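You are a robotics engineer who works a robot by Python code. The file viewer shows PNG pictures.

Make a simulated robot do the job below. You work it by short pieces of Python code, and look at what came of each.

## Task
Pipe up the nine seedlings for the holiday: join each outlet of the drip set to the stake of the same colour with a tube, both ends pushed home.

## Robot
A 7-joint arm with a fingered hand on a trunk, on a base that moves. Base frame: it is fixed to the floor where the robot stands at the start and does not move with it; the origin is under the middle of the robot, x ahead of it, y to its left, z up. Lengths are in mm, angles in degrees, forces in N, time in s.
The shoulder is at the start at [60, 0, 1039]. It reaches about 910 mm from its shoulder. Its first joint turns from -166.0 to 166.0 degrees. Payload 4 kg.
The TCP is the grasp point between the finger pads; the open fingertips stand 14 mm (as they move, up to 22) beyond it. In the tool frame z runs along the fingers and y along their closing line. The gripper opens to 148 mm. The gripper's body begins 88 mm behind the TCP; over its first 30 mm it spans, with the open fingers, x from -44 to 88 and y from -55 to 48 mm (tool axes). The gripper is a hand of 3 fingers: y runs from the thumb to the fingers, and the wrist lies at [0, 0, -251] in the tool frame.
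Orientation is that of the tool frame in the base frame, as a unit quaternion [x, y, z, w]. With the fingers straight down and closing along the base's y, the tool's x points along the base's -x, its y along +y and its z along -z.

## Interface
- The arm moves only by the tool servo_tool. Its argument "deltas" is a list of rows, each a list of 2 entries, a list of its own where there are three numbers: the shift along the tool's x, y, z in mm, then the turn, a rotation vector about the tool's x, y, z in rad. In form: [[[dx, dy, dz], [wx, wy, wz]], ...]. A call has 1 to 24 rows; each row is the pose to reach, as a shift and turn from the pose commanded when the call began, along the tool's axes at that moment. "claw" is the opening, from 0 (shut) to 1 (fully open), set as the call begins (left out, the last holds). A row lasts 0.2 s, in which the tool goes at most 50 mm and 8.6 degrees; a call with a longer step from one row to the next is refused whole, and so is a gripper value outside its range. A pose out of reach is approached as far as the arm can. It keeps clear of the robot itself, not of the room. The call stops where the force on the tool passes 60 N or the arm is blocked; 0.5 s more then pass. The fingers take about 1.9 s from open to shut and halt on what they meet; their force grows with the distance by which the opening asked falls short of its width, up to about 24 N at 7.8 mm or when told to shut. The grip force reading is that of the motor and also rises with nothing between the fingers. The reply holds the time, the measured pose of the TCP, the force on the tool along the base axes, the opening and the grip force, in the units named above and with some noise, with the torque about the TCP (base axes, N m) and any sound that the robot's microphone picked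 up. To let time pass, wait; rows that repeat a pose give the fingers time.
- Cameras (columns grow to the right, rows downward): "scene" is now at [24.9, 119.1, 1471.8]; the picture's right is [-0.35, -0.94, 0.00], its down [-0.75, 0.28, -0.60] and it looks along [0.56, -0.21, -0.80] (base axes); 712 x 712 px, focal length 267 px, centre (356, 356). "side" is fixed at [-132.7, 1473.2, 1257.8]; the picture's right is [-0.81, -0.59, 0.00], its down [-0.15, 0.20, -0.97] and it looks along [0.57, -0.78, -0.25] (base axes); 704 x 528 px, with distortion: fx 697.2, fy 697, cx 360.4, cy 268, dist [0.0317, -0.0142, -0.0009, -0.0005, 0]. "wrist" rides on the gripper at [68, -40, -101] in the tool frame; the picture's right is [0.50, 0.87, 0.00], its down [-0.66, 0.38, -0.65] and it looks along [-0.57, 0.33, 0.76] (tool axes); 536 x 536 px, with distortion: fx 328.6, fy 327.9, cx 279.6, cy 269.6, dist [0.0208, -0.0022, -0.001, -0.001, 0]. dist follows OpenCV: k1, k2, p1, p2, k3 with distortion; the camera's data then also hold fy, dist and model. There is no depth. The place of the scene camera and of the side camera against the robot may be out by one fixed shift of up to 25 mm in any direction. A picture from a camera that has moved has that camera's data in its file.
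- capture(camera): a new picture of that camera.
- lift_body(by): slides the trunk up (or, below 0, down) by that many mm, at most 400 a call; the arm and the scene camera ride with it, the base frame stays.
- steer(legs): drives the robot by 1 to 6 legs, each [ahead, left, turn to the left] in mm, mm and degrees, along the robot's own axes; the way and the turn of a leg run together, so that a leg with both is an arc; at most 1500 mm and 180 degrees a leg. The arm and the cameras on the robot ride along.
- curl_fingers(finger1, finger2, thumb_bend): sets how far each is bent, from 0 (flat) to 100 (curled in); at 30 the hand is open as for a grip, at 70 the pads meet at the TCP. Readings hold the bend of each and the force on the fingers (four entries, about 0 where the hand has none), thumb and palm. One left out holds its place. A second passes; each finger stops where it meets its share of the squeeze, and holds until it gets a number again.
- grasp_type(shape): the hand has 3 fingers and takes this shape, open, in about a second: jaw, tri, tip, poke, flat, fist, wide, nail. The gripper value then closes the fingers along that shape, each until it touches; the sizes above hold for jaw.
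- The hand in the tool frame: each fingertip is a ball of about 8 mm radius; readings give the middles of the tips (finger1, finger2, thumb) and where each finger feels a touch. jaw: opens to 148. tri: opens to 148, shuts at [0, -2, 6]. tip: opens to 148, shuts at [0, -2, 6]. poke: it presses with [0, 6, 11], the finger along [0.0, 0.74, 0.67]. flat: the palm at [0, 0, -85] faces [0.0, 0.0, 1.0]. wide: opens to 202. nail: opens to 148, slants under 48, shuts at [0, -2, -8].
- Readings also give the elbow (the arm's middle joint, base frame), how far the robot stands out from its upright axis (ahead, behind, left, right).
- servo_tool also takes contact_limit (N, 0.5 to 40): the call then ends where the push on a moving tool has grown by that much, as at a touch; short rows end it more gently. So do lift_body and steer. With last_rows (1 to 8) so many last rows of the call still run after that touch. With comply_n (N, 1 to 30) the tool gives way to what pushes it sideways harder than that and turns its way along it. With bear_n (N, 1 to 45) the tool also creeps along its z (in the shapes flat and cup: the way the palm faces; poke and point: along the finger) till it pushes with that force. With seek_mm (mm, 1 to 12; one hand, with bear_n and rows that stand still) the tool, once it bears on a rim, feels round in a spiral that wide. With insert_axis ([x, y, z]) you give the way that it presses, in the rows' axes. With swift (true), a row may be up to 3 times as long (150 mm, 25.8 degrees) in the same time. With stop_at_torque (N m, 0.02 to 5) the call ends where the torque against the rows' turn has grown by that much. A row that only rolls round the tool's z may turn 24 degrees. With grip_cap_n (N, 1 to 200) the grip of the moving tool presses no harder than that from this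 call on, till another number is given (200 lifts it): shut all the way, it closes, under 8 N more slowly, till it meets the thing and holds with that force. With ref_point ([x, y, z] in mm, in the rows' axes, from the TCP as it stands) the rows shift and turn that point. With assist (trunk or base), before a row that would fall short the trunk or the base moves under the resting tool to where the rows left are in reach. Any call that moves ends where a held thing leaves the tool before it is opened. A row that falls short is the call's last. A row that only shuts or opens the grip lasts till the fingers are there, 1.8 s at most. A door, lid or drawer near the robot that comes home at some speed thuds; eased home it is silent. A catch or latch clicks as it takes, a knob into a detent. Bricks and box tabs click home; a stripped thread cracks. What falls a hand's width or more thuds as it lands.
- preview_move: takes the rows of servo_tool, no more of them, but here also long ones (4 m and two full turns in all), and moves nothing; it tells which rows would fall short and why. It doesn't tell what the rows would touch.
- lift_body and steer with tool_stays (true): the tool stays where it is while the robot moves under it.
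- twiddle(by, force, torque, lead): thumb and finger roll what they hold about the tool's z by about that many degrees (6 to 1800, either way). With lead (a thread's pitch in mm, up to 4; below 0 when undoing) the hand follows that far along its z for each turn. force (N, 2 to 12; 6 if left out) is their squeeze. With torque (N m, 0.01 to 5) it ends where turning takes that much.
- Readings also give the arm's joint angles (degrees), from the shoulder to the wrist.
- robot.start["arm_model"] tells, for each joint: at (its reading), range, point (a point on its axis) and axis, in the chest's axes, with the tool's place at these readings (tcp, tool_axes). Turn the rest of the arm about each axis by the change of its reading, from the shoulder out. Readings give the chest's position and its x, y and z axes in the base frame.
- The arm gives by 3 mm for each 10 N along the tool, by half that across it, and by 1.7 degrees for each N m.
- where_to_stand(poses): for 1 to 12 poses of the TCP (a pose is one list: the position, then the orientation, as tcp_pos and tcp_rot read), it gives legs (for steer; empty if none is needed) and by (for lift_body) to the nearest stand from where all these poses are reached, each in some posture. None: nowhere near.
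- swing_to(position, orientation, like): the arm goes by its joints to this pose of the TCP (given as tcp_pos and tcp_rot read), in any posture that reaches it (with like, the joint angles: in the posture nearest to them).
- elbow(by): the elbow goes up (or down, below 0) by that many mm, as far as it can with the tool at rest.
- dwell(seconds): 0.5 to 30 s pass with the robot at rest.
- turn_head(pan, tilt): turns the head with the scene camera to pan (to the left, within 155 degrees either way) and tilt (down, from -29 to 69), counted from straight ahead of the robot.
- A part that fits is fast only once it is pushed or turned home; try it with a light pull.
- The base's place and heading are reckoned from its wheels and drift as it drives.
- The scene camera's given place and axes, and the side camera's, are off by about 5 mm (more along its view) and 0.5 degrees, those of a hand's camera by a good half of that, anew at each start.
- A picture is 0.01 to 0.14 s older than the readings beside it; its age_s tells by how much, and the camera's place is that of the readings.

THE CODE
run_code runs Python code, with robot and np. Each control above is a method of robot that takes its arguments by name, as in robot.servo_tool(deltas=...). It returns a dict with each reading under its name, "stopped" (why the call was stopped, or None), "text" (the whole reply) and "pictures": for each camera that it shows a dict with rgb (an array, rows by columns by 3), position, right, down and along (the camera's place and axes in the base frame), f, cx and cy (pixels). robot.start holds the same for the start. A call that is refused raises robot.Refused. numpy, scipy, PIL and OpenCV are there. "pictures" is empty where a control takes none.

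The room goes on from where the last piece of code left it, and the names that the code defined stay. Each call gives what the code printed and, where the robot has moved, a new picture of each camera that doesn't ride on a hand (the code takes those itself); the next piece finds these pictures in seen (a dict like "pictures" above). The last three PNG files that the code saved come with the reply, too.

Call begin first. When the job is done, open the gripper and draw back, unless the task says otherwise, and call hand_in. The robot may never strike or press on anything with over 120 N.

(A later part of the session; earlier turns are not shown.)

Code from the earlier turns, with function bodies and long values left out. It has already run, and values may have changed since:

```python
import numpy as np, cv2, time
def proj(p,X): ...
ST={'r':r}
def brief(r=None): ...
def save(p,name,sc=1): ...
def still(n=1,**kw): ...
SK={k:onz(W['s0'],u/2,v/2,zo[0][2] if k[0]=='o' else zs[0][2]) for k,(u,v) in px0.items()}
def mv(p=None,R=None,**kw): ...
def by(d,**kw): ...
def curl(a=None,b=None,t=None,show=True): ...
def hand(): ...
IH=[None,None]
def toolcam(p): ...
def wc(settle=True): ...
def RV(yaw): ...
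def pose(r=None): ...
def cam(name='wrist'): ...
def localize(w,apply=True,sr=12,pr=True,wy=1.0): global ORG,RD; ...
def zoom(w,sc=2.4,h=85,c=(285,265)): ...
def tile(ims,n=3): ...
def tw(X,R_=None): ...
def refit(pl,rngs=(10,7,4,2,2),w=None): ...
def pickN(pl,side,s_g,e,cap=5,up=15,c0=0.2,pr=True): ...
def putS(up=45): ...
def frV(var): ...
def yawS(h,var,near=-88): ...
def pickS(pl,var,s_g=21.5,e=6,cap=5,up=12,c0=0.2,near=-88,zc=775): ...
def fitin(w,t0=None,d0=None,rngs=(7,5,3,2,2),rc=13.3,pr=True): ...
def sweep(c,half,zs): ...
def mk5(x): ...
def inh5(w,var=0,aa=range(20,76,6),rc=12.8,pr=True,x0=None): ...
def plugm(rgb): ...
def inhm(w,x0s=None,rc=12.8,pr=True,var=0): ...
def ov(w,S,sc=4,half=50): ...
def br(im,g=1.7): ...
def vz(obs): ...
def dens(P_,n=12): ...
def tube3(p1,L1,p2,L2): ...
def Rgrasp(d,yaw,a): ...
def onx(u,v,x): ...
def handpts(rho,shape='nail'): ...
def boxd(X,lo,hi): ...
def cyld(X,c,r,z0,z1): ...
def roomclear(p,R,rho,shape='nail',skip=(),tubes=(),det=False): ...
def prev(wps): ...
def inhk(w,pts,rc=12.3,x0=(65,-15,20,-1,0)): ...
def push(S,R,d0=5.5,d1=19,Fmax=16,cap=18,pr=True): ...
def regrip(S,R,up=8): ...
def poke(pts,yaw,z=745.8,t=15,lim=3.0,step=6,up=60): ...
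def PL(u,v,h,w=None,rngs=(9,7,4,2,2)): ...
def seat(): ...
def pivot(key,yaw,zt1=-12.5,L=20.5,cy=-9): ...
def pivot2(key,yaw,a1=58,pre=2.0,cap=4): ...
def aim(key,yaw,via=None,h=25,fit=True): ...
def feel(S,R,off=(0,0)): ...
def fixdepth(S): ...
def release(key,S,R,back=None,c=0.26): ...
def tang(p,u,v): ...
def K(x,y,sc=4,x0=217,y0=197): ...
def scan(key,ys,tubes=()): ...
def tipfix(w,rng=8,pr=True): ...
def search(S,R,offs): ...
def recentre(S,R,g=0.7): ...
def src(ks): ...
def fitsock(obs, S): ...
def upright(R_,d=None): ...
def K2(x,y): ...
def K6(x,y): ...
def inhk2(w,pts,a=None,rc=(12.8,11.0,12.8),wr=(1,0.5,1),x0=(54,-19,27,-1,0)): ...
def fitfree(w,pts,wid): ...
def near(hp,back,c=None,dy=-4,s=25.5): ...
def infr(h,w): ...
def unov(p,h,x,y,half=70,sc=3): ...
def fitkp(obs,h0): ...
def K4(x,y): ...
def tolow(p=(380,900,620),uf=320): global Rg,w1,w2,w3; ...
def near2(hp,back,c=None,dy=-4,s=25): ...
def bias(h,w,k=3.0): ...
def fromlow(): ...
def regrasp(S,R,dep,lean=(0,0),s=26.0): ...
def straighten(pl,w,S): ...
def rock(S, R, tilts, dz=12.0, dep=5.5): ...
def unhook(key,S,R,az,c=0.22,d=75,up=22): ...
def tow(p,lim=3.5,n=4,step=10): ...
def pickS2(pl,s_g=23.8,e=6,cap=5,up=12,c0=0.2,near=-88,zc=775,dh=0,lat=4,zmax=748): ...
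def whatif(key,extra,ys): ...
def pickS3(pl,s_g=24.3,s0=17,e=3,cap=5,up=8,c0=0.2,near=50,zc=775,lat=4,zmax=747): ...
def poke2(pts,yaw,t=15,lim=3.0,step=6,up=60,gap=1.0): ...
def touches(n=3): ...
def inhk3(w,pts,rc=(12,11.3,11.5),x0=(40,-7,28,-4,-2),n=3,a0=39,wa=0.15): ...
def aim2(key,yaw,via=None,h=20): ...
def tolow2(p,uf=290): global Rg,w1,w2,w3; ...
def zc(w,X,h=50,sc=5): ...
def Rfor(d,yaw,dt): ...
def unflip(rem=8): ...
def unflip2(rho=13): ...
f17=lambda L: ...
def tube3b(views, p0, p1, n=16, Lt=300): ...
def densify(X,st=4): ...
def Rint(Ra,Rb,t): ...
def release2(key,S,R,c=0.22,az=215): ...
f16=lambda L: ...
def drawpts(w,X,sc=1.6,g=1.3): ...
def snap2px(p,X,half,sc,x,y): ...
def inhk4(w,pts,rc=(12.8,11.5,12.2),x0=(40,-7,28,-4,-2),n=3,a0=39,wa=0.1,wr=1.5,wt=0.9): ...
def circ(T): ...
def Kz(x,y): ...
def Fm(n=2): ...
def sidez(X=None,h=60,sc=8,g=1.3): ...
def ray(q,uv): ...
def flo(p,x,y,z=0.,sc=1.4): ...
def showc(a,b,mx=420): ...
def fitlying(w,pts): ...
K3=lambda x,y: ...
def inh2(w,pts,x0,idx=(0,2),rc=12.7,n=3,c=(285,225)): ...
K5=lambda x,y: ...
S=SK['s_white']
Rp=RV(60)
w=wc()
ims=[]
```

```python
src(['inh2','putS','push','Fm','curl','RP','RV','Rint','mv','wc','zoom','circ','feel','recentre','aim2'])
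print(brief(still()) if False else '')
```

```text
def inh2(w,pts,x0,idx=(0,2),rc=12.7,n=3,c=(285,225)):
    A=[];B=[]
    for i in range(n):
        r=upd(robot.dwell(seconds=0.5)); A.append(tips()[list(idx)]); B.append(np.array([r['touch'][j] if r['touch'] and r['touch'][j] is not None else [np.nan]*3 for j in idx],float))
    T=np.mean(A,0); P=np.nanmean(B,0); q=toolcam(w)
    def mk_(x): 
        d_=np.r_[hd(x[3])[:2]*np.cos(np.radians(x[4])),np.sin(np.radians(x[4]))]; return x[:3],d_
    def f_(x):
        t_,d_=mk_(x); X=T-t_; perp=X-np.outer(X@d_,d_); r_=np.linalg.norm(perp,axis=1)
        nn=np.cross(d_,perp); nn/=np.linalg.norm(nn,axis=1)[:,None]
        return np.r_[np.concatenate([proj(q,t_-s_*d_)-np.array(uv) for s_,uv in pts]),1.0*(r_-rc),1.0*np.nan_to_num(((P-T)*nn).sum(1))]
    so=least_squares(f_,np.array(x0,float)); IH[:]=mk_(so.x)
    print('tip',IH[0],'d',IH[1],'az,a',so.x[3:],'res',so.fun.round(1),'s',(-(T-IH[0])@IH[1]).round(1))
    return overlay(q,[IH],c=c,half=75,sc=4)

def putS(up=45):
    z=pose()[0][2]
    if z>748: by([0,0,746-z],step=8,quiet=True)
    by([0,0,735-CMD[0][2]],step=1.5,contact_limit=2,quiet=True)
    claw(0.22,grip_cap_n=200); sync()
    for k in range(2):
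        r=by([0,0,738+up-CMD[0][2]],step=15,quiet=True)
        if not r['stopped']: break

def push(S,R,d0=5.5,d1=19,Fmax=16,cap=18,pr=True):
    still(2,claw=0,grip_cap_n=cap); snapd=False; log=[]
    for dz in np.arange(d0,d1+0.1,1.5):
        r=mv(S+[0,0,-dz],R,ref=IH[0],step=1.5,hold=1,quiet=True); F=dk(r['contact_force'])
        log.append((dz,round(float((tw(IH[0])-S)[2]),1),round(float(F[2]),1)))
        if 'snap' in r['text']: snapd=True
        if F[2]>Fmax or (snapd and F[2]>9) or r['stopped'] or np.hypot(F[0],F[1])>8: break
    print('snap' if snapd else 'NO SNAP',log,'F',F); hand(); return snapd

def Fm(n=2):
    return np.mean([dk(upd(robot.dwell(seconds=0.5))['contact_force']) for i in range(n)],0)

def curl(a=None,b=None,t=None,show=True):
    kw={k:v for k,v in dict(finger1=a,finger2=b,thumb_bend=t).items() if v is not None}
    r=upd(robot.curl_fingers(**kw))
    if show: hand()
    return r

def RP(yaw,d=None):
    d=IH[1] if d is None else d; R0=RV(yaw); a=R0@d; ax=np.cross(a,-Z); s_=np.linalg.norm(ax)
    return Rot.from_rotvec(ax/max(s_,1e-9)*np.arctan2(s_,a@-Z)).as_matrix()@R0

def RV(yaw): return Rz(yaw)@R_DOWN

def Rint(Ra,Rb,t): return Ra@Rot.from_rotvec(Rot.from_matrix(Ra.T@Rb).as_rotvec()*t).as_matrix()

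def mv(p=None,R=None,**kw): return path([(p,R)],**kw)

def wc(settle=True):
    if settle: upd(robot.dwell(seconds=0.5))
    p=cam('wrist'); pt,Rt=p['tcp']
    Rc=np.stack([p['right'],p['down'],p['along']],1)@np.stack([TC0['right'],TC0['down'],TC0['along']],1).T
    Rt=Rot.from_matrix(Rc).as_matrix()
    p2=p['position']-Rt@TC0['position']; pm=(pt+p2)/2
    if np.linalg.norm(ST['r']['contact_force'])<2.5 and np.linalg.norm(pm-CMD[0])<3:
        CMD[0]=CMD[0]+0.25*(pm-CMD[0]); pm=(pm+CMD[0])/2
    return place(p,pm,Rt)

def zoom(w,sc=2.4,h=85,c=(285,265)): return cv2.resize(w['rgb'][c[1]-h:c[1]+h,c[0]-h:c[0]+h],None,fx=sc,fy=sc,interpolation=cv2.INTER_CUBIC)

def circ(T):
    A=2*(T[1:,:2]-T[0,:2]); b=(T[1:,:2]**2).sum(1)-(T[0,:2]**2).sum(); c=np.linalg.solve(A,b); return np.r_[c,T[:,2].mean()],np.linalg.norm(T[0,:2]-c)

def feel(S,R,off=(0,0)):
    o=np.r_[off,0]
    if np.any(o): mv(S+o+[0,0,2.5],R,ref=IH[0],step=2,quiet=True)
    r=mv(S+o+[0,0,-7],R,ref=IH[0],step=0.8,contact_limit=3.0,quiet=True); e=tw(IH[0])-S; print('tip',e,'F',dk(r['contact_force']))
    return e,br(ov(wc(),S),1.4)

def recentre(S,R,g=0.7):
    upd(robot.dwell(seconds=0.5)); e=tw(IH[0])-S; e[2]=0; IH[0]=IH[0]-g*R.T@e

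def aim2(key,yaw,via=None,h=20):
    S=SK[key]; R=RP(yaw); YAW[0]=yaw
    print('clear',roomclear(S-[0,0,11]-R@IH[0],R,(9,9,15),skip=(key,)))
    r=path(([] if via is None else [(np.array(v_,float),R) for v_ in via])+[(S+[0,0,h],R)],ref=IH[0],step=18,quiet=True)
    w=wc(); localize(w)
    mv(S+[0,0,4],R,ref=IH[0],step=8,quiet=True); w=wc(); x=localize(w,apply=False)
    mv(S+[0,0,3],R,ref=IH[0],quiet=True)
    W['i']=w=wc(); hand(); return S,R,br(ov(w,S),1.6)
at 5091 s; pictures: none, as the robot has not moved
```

```python
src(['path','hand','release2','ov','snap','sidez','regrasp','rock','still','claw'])
w=wc(); hand(); print(pose()[0], IH)
S=SK['s_white']
save(br(zoom(w,4,100,(285,235)),1.6),'a.png') if False else None
import inspect
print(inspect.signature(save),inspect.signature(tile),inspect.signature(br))
```

```text
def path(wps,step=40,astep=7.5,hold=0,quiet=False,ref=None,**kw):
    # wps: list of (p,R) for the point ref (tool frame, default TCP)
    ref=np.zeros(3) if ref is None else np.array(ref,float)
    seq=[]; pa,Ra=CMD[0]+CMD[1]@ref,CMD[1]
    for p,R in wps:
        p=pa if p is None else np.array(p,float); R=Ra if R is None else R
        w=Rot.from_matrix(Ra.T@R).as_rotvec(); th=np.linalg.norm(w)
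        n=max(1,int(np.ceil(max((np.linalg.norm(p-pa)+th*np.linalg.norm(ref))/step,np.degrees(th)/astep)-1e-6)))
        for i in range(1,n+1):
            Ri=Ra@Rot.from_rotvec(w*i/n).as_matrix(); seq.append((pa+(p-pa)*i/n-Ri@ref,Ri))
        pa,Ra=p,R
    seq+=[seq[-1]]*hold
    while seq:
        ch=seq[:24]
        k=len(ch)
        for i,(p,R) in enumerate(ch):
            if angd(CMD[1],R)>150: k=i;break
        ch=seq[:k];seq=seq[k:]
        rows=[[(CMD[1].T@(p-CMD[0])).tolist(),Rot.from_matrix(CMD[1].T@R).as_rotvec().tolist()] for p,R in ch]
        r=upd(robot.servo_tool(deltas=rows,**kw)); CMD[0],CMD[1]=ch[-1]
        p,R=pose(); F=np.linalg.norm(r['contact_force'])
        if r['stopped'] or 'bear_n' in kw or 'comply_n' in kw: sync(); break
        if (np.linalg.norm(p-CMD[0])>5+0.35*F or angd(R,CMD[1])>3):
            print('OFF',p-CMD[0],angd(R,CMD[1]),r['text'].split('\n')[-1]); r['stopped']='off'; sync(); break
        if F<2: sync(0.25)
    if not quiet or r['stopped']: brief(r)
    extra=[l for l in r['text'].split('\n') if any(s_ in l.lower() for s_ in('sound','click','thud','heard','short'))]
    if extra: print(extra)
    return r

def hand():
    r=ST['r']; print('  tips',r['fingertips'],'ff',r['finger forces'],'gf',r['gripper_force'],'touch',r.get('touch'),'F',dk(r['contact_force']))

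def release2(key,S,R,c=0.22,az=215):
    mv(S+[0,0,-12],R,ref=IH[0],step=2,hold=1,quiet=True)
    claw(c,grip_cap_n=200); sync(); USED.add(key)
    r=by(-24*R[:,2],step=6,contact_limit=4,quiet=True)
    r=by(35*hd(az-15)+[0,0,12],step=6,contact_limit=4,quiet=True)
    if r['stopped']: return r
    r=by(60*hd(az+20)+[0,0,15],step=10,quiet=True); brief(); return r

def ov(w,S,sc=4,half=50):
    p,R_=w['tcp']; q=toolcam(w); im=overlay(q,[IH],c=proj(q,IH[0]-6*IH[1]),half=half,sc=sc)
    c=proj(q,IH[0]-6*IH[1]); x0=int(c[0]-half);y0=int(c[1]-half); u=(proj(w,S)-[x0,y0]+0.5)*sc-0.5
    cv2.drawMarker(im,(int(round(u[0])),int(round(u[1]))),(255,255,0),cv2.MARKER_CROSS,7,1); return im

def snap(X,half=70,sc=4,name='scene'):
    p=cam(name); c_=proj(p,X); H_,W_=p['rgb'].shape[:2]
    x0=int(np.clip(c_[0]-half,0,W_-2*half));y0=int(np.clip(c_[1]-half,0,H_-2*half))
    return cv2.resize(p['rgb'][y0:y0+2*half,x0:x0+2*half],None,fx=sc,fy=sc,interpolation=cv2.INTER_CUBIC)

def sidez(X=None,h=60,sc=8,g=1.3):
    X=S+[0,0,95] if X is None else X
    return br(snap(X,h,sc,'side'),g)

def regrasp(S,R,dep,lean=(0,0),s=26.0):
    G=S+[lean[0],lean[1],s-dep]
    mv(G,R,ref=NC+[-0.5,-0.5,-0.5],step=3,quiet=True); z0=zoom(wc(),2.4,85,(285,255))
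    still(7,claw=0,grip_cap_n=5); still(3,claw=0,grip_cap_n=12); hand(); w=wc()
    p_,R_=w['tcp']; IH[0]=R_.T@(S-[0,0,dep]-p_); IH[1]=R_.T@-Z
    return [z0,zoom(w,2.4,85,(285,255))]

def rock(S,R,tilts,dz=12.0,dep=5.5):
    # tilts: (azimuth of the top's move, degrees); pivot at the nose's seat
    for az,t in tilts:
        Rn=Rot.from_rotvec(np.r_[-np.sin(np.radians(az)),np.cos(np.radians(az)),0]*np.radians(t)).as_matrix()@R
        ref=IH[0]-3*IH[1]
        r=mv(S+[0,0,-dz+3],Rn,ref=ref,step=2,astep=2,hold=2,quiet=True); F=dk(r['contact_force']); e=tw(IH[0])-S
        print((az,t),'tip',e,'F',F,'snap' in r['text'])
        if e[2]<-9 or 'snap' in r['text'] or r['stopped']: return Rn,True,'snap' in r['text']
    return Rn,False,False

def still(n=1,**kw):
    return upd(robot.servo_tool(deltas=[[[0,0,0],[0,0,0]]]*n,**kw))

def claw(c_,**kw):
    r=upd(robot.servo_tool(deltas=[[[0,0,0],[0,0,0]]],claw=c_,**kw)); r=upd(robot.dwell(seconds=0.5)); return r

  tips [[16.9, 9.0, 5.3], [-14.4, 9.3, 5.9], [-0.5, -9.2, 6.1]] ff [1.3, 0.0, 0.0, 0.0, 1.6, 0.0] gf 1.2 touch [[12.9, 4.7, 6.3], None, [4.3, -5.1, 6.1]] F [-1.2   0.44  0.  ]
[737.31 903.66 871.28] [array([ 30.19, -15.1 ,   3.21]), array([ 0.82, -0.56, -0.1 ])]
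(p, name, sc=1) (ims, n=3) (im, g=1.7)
at 5092 s; pictures: scene, side
```

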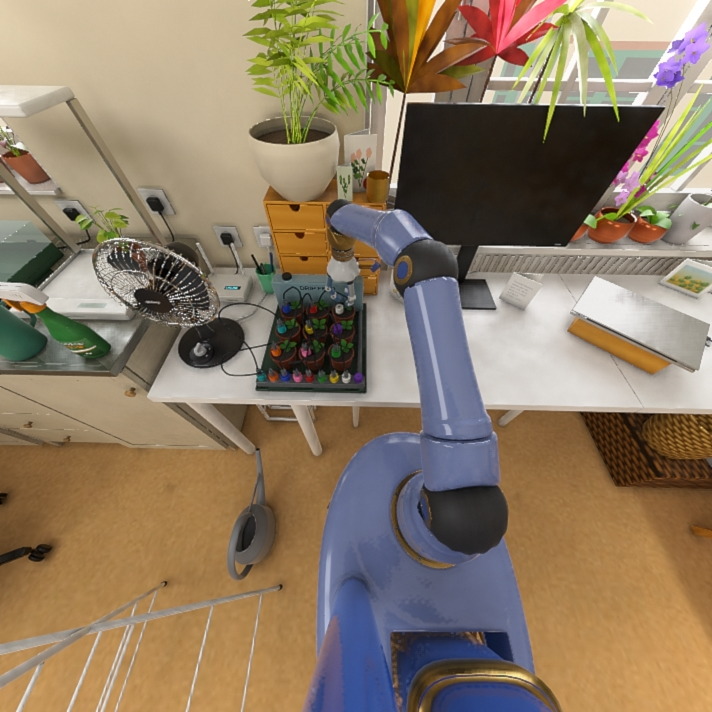

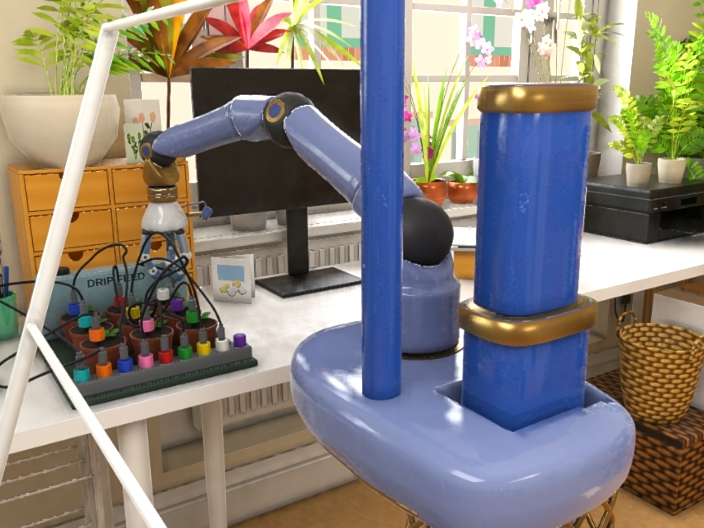

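```python
w=wc()
save(br(w['rgb'],1.4),'a.png',2)
save(br(zoom(w,5,85,(285,235)),1.7),'b.png')
save(sidez(S+[0,0,40],40,10),'c.png')
q=toolcam(w)
for X in ([8,0.5,6.5],[8,0.5,33.5],[8,0.5,22.7],[8,0.5,1],[8,0.5,-5]): print(X,(proj(q,np.array(X))-[200,150]+.5)*5)
```

```text
[8, 0.5, 6.5] [494.15 399.2 ]
[8, 0.5, 33.5] [482.65 230.61]
[8, 0.5, 22.7] [486.86 292.26]
[8, 0.5, 1] [496.95 440.24]
[8, 0.5, -5] [500.22 488.21]
at 5092 s; pictures: scene, side, a.png, b.png, c.png
```

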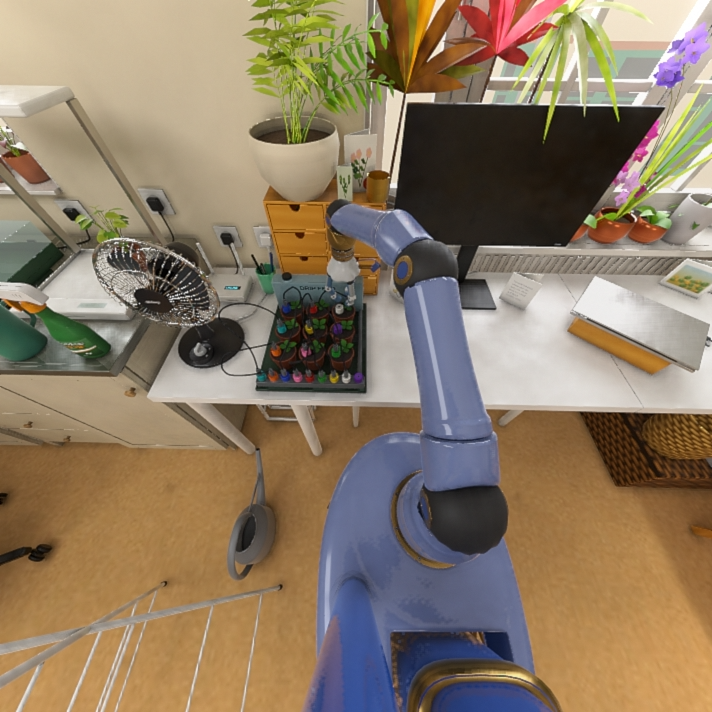

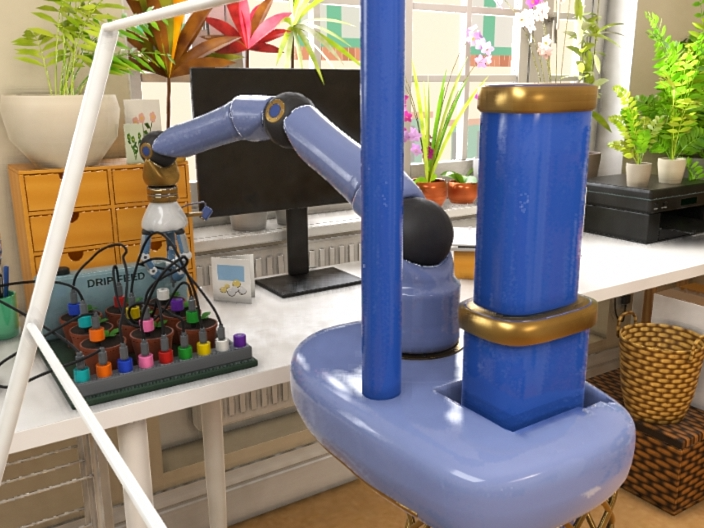

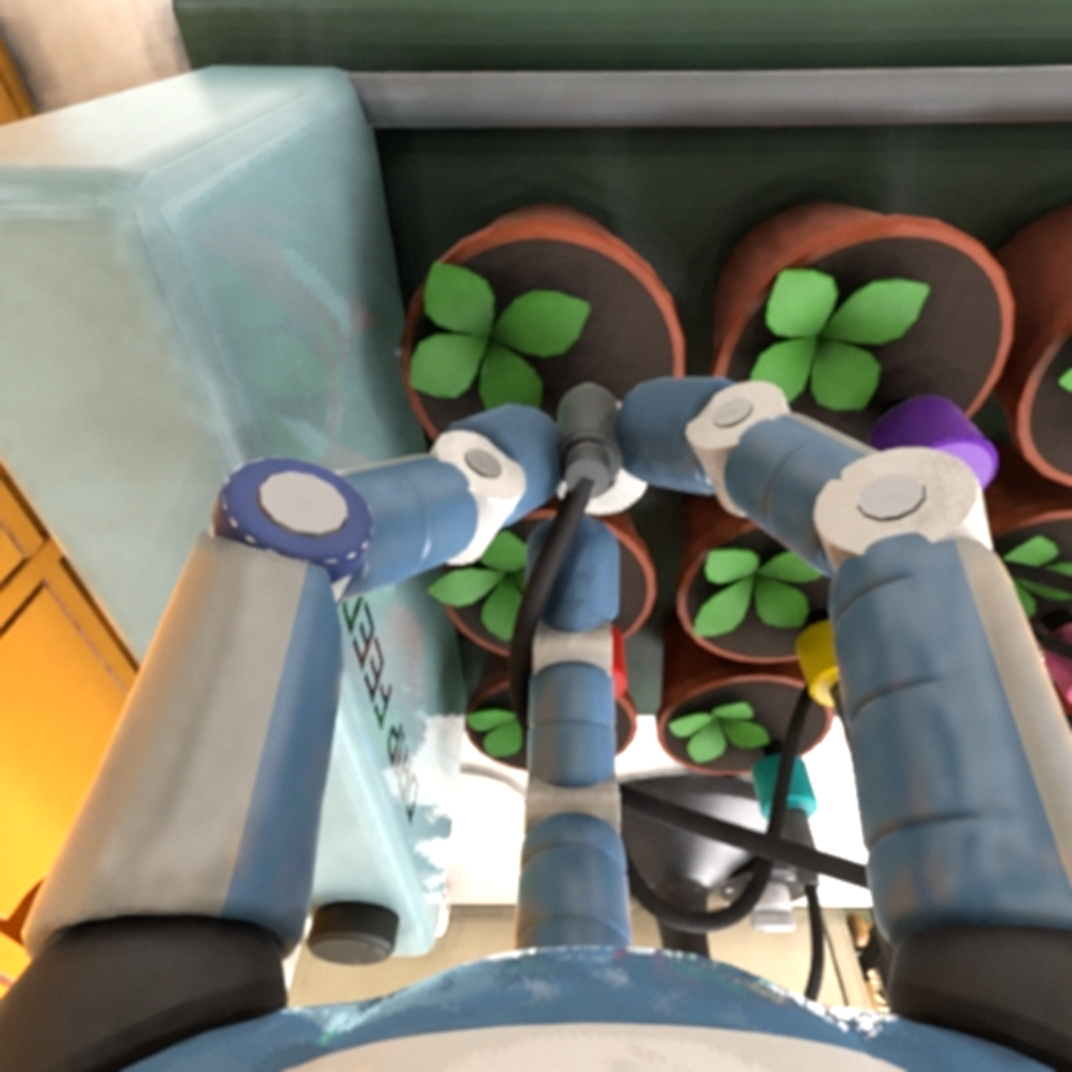

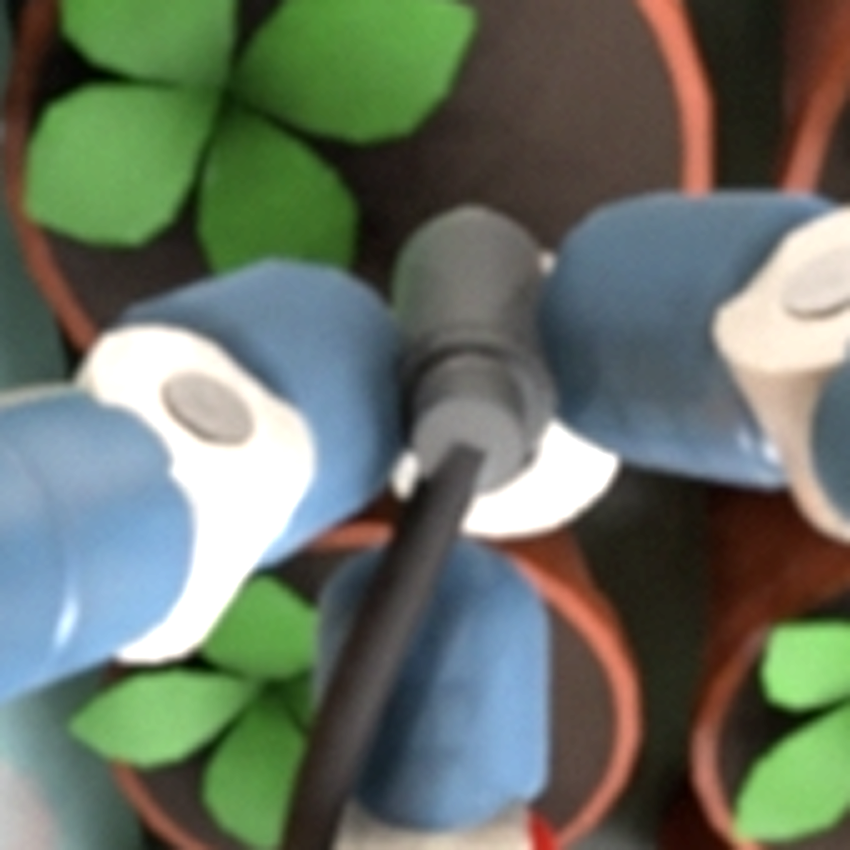

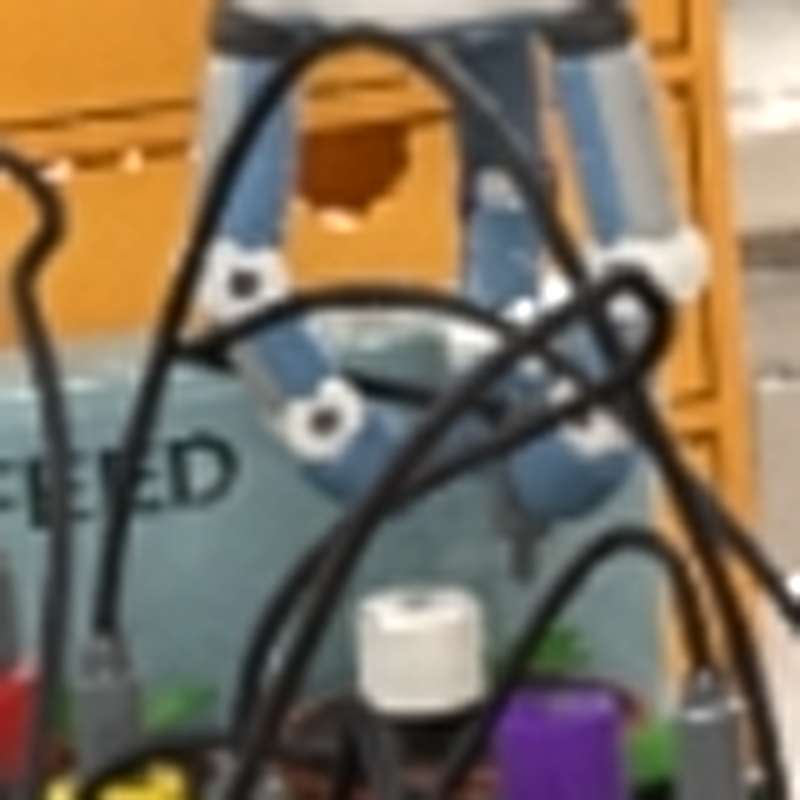

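```python
k6=lambda x,y:np.array([200,150])+(np.array([x,y])+.5)/5-.5
im=inh2(w,[(10.8,k6(468,272)),(32.3,k6(478,402)),(38.6,k6(468,438))],x0=[9,0,33,-30,85])
print('tip-S',tw(IH[0])-S)
ps=cam('side'); c_=proj(ps,S+[0,0,40]); x0=int(c_[0]-40);y0=int(c_[1]-40)
for X in (S,tw(IH[0]),tw(IH[0]-10.8*IH[1])): print((proj(ps,X)-[x0,y0]+.5)*10)
save(br(im,1.6),'a.png')
print(roomclear(S+[0,0,5]-RV(60)@IH[0],RV(60),(9,9,15),skip=('s_white',)))
```

```text
tip [ 6.67  0.03 36.93] d [-0.05  0.05  1.  ] az,a [-46.98  94.07] res [ 0.4  0.2 -1.1 -0.8  1.1  0.6  0.4 -0.7 -0.8 -0.9] s [30.3 31.8]
tip-S [  3.38 -22.08  -4.33]
[427.32 601.11]
[528.15 600.47]
[527.29 550.17]
(18.1, 'tank', 31)
at 5094 s; pictures: scene, side, a.png
```

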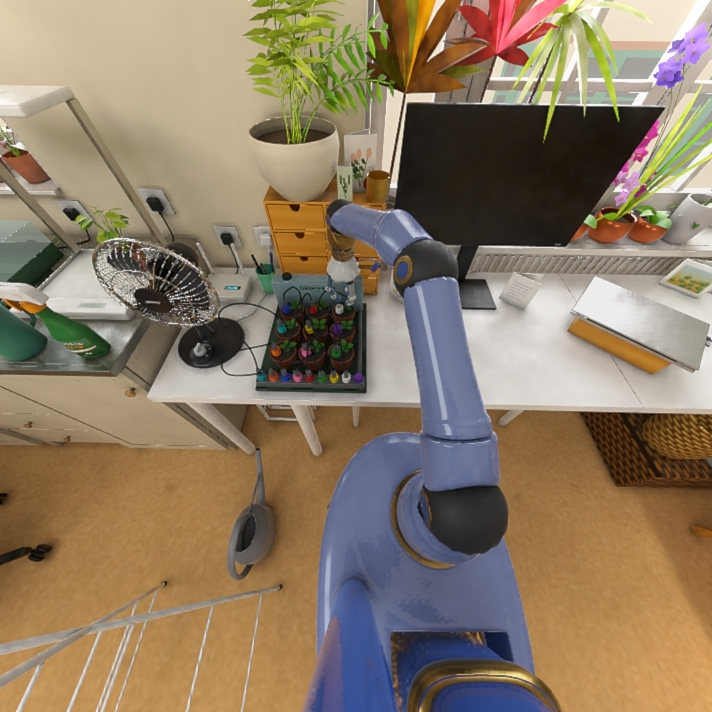

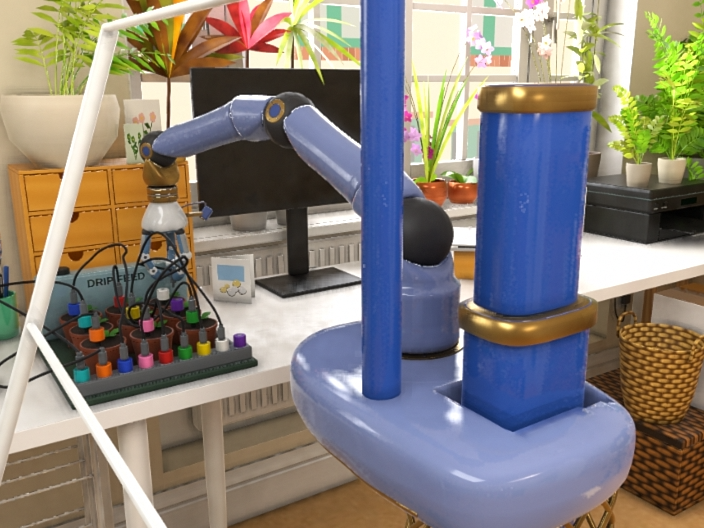

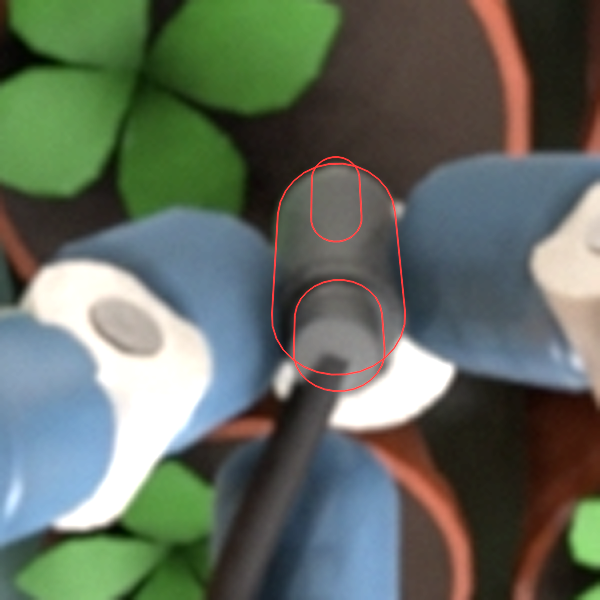

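```python
IH[0]=np.array([7.3,0.0,34.8]); IH[1]=np.array([-0.03,0.03,1.0]); IH[1]/=np.linalg.norm(IH[1])
R=RV(60)
by([0,0,12],step=3,quiet=True)
mv(S+[0,0,7],R,ref=IH[0],step=3,quiet=True)
w=wc(); x=localize(w,apply=False); hand()
def sideavg(X,h=20,sc=20,n=6):
    ims=[]
    for i in range(n):
        p=cam('side'); ims.append(p['rgb'].astype(float))
    m=np.mean(ims,0); c_=proj(p,X); x0=int(c_[0]-h);y0=int(c_[1]-h)
    im=cv2.resize(m[y0:y0+2*h,x0:x0+2*h],None,fx=sc,fy=sc,interpolation=cv2.INTER_CUBIC).clip(0,255).astype(np.uint8)
    return im,(lambda Y:(proj(p,Y)-[x0,y0]+.5)*sc)
im,pf=sideavg(S+[0,0,10])
print(pf(S),pf(tw(IH[0])))
save(im,'a.png'); save(br(ov(w,S,8,50),1.4),'b.png')
```

```text
loc n 1 shift [-0.67  0.09  0.   -0.  ] res 0.0
  tips [[16.1, 8.8, 6.6], [-14.4, 9.3, 5.9], [1.0, -11.2, 5.4]] ff [0.8, 0.1, 0.1, 0.0, 1.0, 0.0] gf 1.3 touch [[13.0, 2.9, 8.2], None, [4.9, -6.5, 6.2]] F [ 0.18 -0.14  0.4 ]
[434.64 522.21] [439.96 451.9 ]
at 5098 s; pictures: scene, side, a.png, b.png
```

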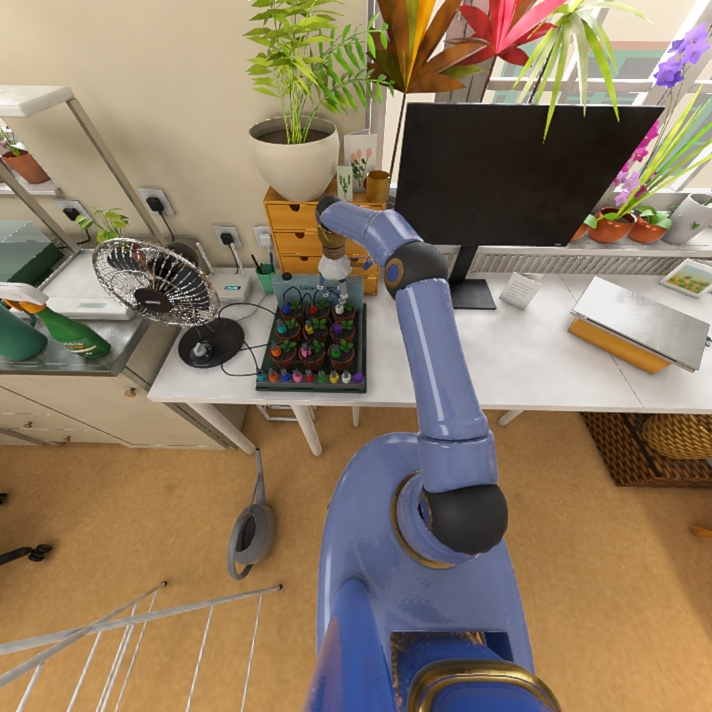

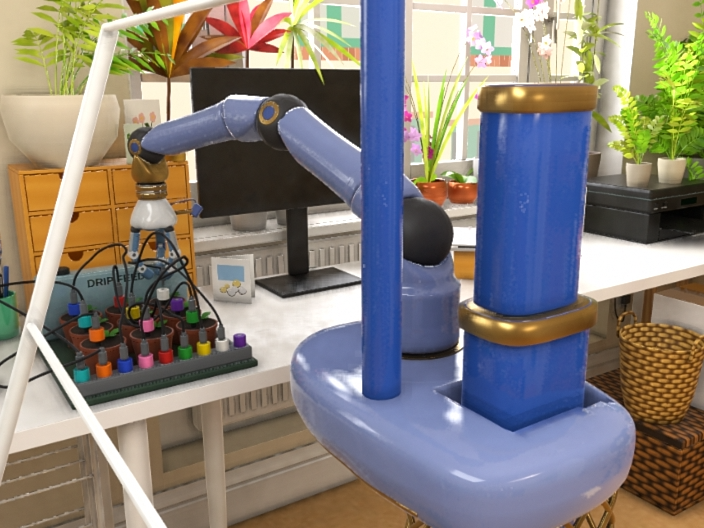

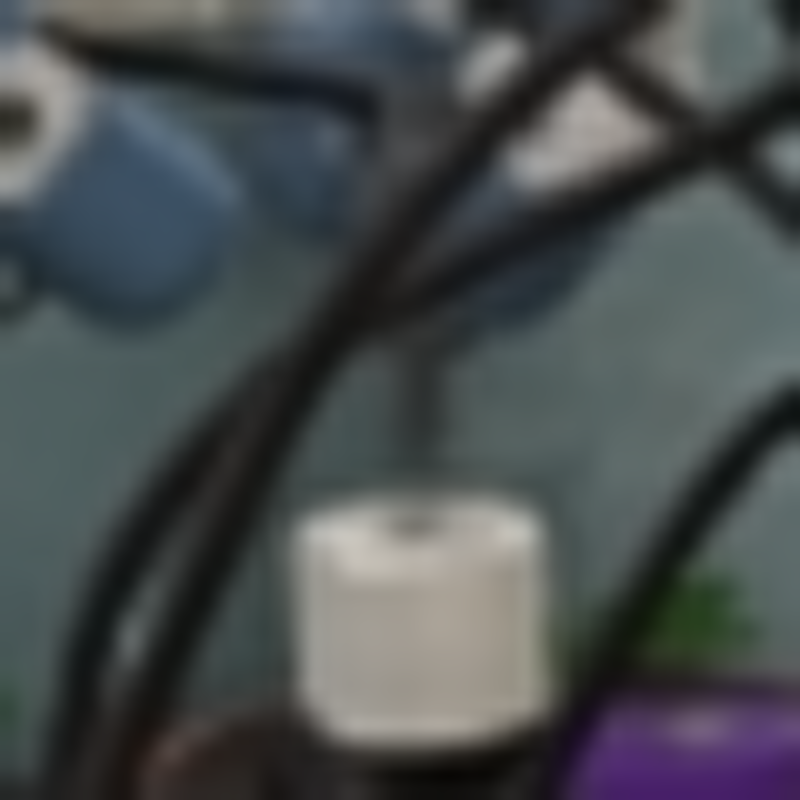

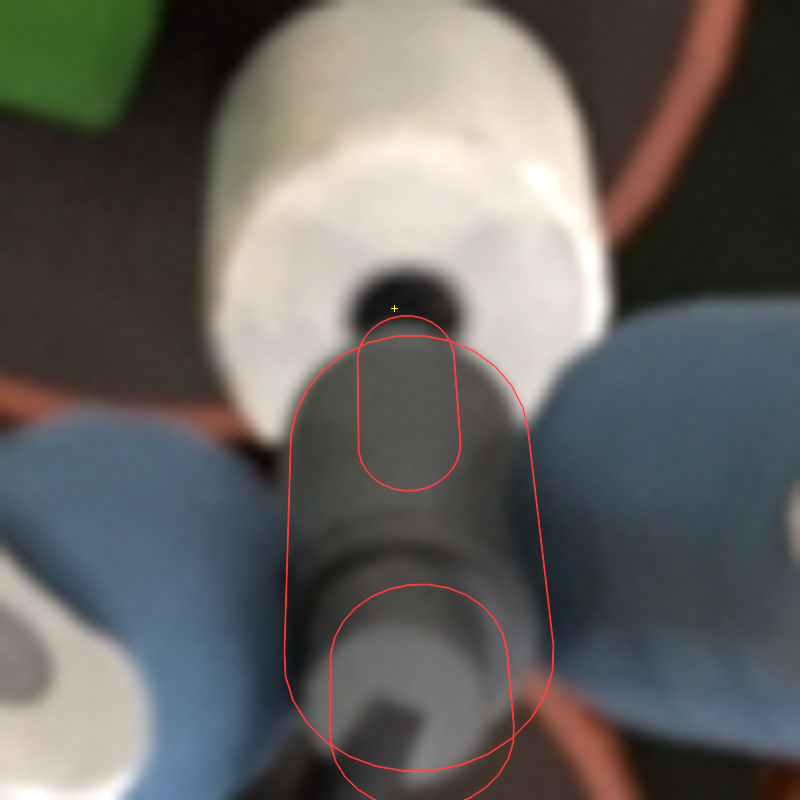

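```python
off=np.array([0.0,0.3,0])
mv(S+off+[0,0,1],R,ref=IH[0],step=2,quiet=True)
w0=wc(); 
r=mv(S+off+[0,0,-4.5],R,ref=IH[0],step=0.8,contact_limit=2.0,quiet=True); print(tw(IH[0])-S); hand()
w=wc(); im,pf=sideavg(S+[0,0,10],n=3)
save(im,'a.png'); save(tile([br(ov(w0,S,6,50),1.4),br(ov(w,S,6,50),1.4)],2),'b.png'); print(Fm())
```

```text
[-0.32  0.06 -3.7 ]
  tips [[16.1, 8.8, 6.6], [-14.4, 9.3, 5.9], [1.0, -11.2, 5.4]] ff [1.1, 0.0, 0.1, 0.1, 1.3, 0.0] gf 1.1 touch [[13.4, 3.0, 7.2], None, [3.8, -6.5, 5.8]] F [ 0.13 -0.05  1.5 ]
[ 0.2  -0.18  0.75]
at 5103 s; pictures: scene, side, a.png, b.png
```

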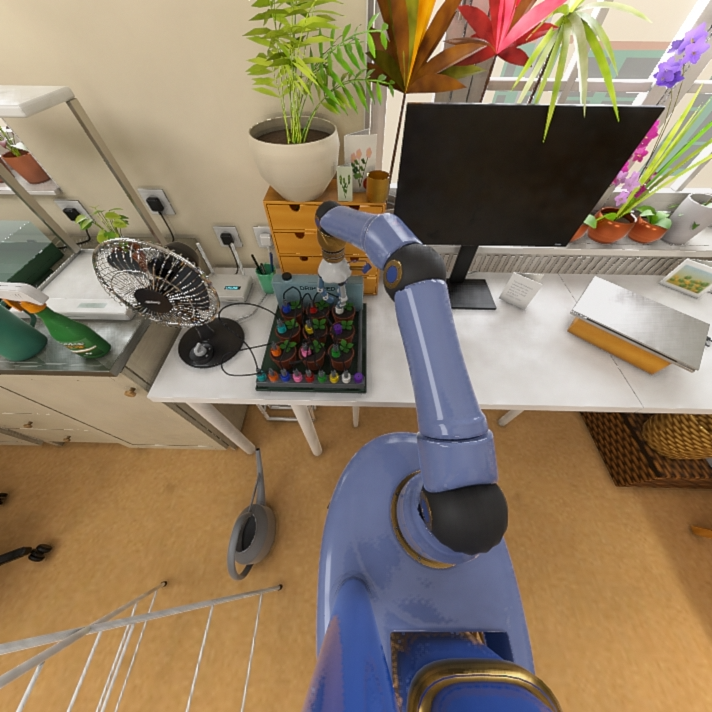

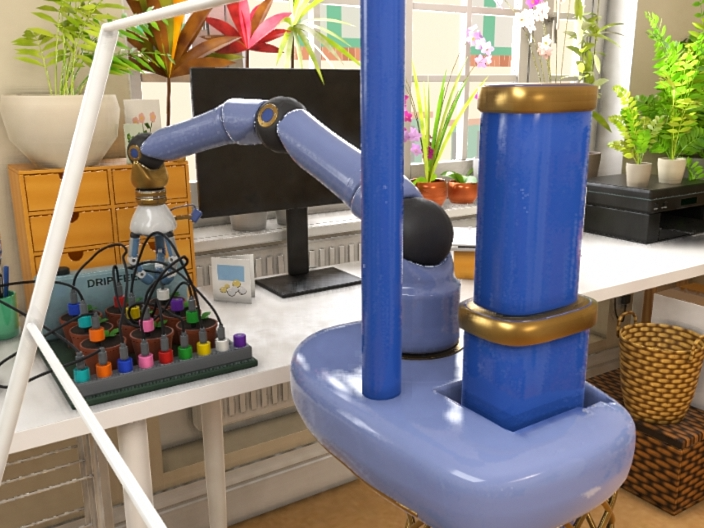

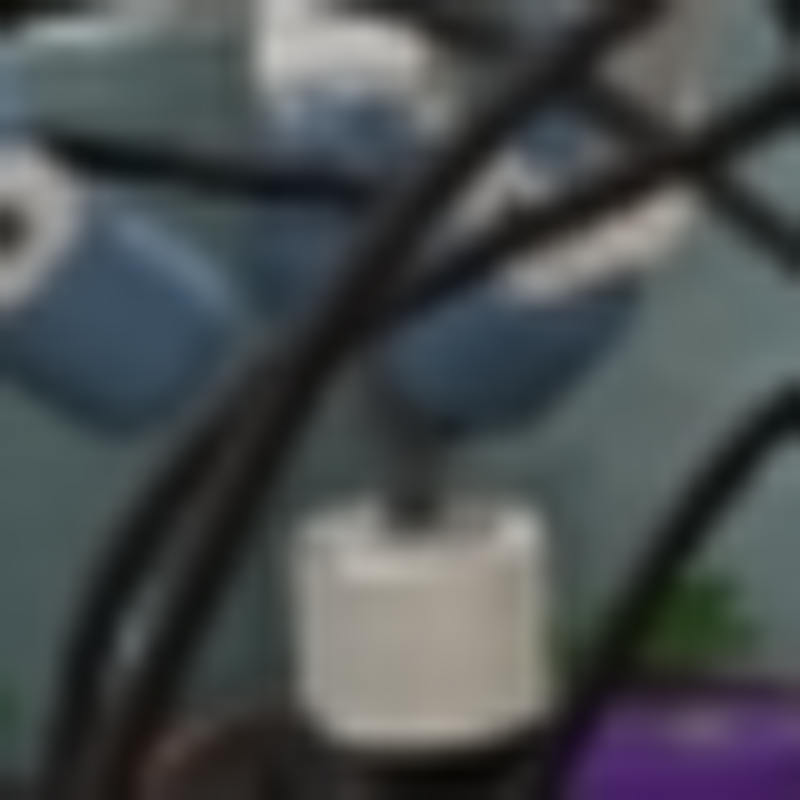

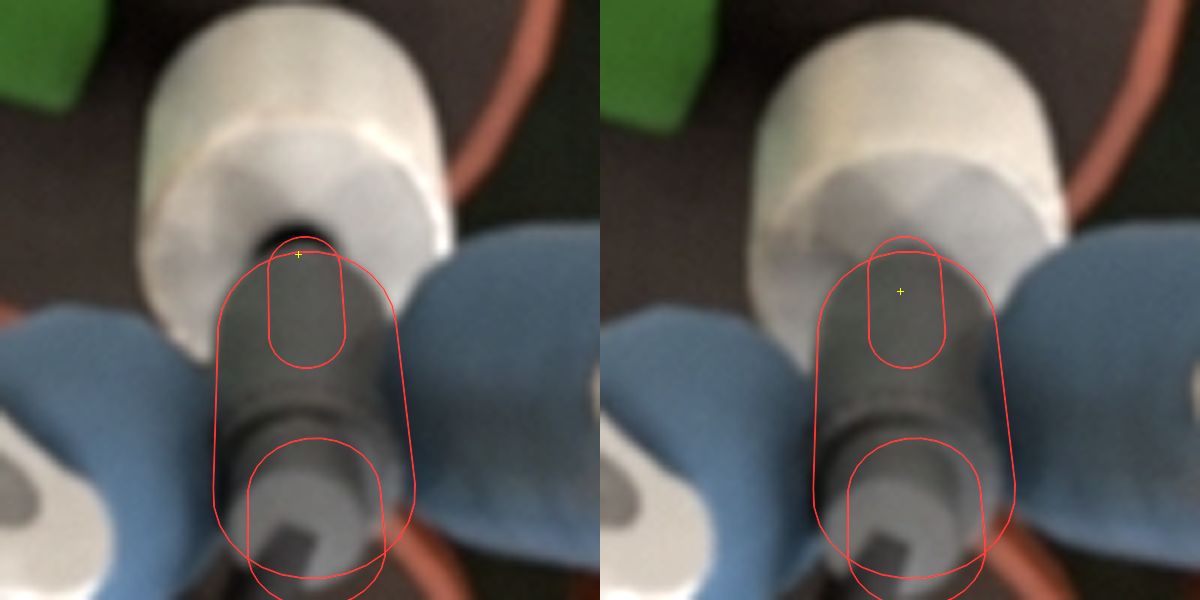

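```python
mv(S+off+[0,0,-5.0],R,ref=IH[0],step=0.8,quiet=True); print(Fm())
curl(t=63); print(ST['r'].get('finger bends'), [k for k in ST['r'].keys()])
w=wc(); im,pf=sideavg(S+[0,0,10],n=2)
save(tile([cv2.resize(im,(600,600)),br(zoom(w,4,75,(285,225)),1.5)],2),'a.png')
```

```text
[-0.5  -0.23  1.1 ]
  tips [[17.4, 7.7, 7.7], [-14.2, 8.5, 6.4], [0.5, -20.0, 5.9]] ff [0.0, 0.0, 0.1, 0.0, 0.0, 0.0] gf 0.1 touch None F [ 0.03 -0.54  0.6 ]
None ['stopped', 'text', 'time_s', 'tcp_pos', 'tcp_rot', 'contact_force', 'mean force', 'moment', 'gripper_width', 'gripper_force', 'shape', 'bend', 'finger forces', 'fingertips', 'joint angles', 'elbow', 'trunk travel left (down, up)', 'robot x, y, heading', 'stands out', 'chest position', 'chest axes', 'head pan, tilt', 'pictures']
at 5106 s; pictures: scene, side, a.png
```

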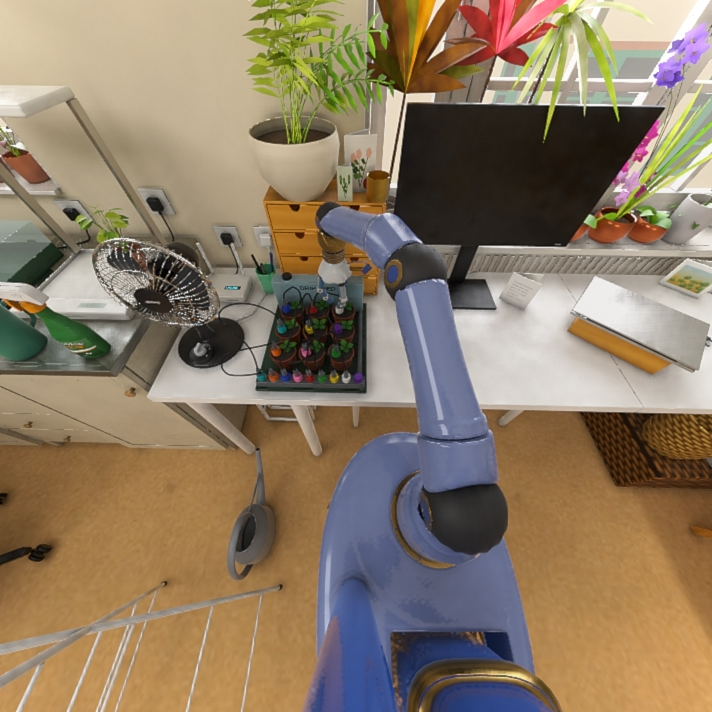

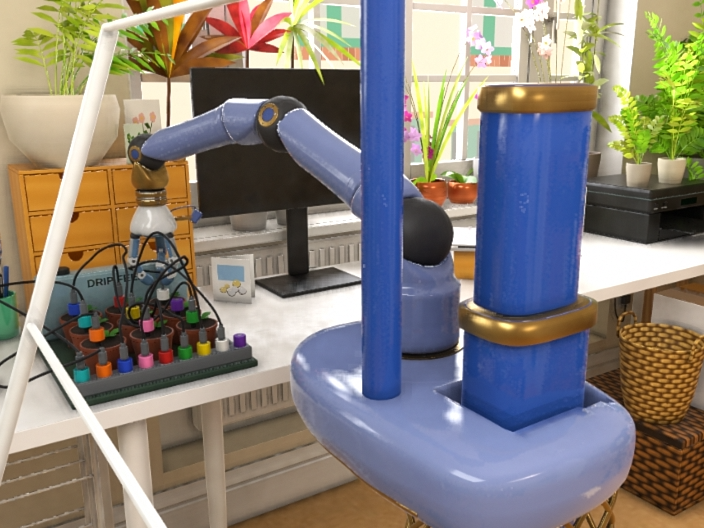

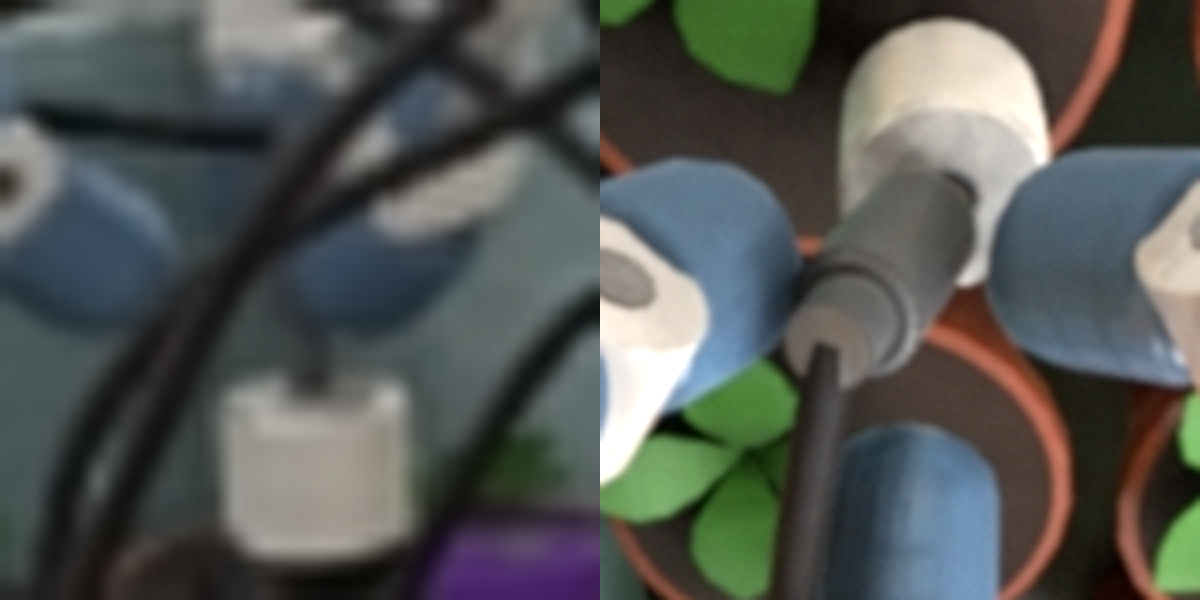

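```python
C0=np.array([0,-1.3,6.3])
r=mv(S+[0,0,27-4.3],R,ref=C0,step=1.5,quiet=True); hand()
w=wc(); im,pf=sideavg(S+[0,0,10],n=2)
print(tw(C0)-S)
save(tile([cv2.resize(im,(600,600)),br(zoom(w,4,75,(285,245)),1.5)],2),'a.png')
```

```text
tips [[17.4, 7.7, 7.7], [-14.2, 8.5, 6.4], [-0.3, -20.0, 6.2]] ff [0.1, 0.0, 0.0, 0.0, 0.2, 0.1] gf 0.4 touch None F [ 0.24  0.66 -0.4 ]
[ 0.19 -0.76 22.19]
at 5108 s; pictures: scene, side, a.png
```

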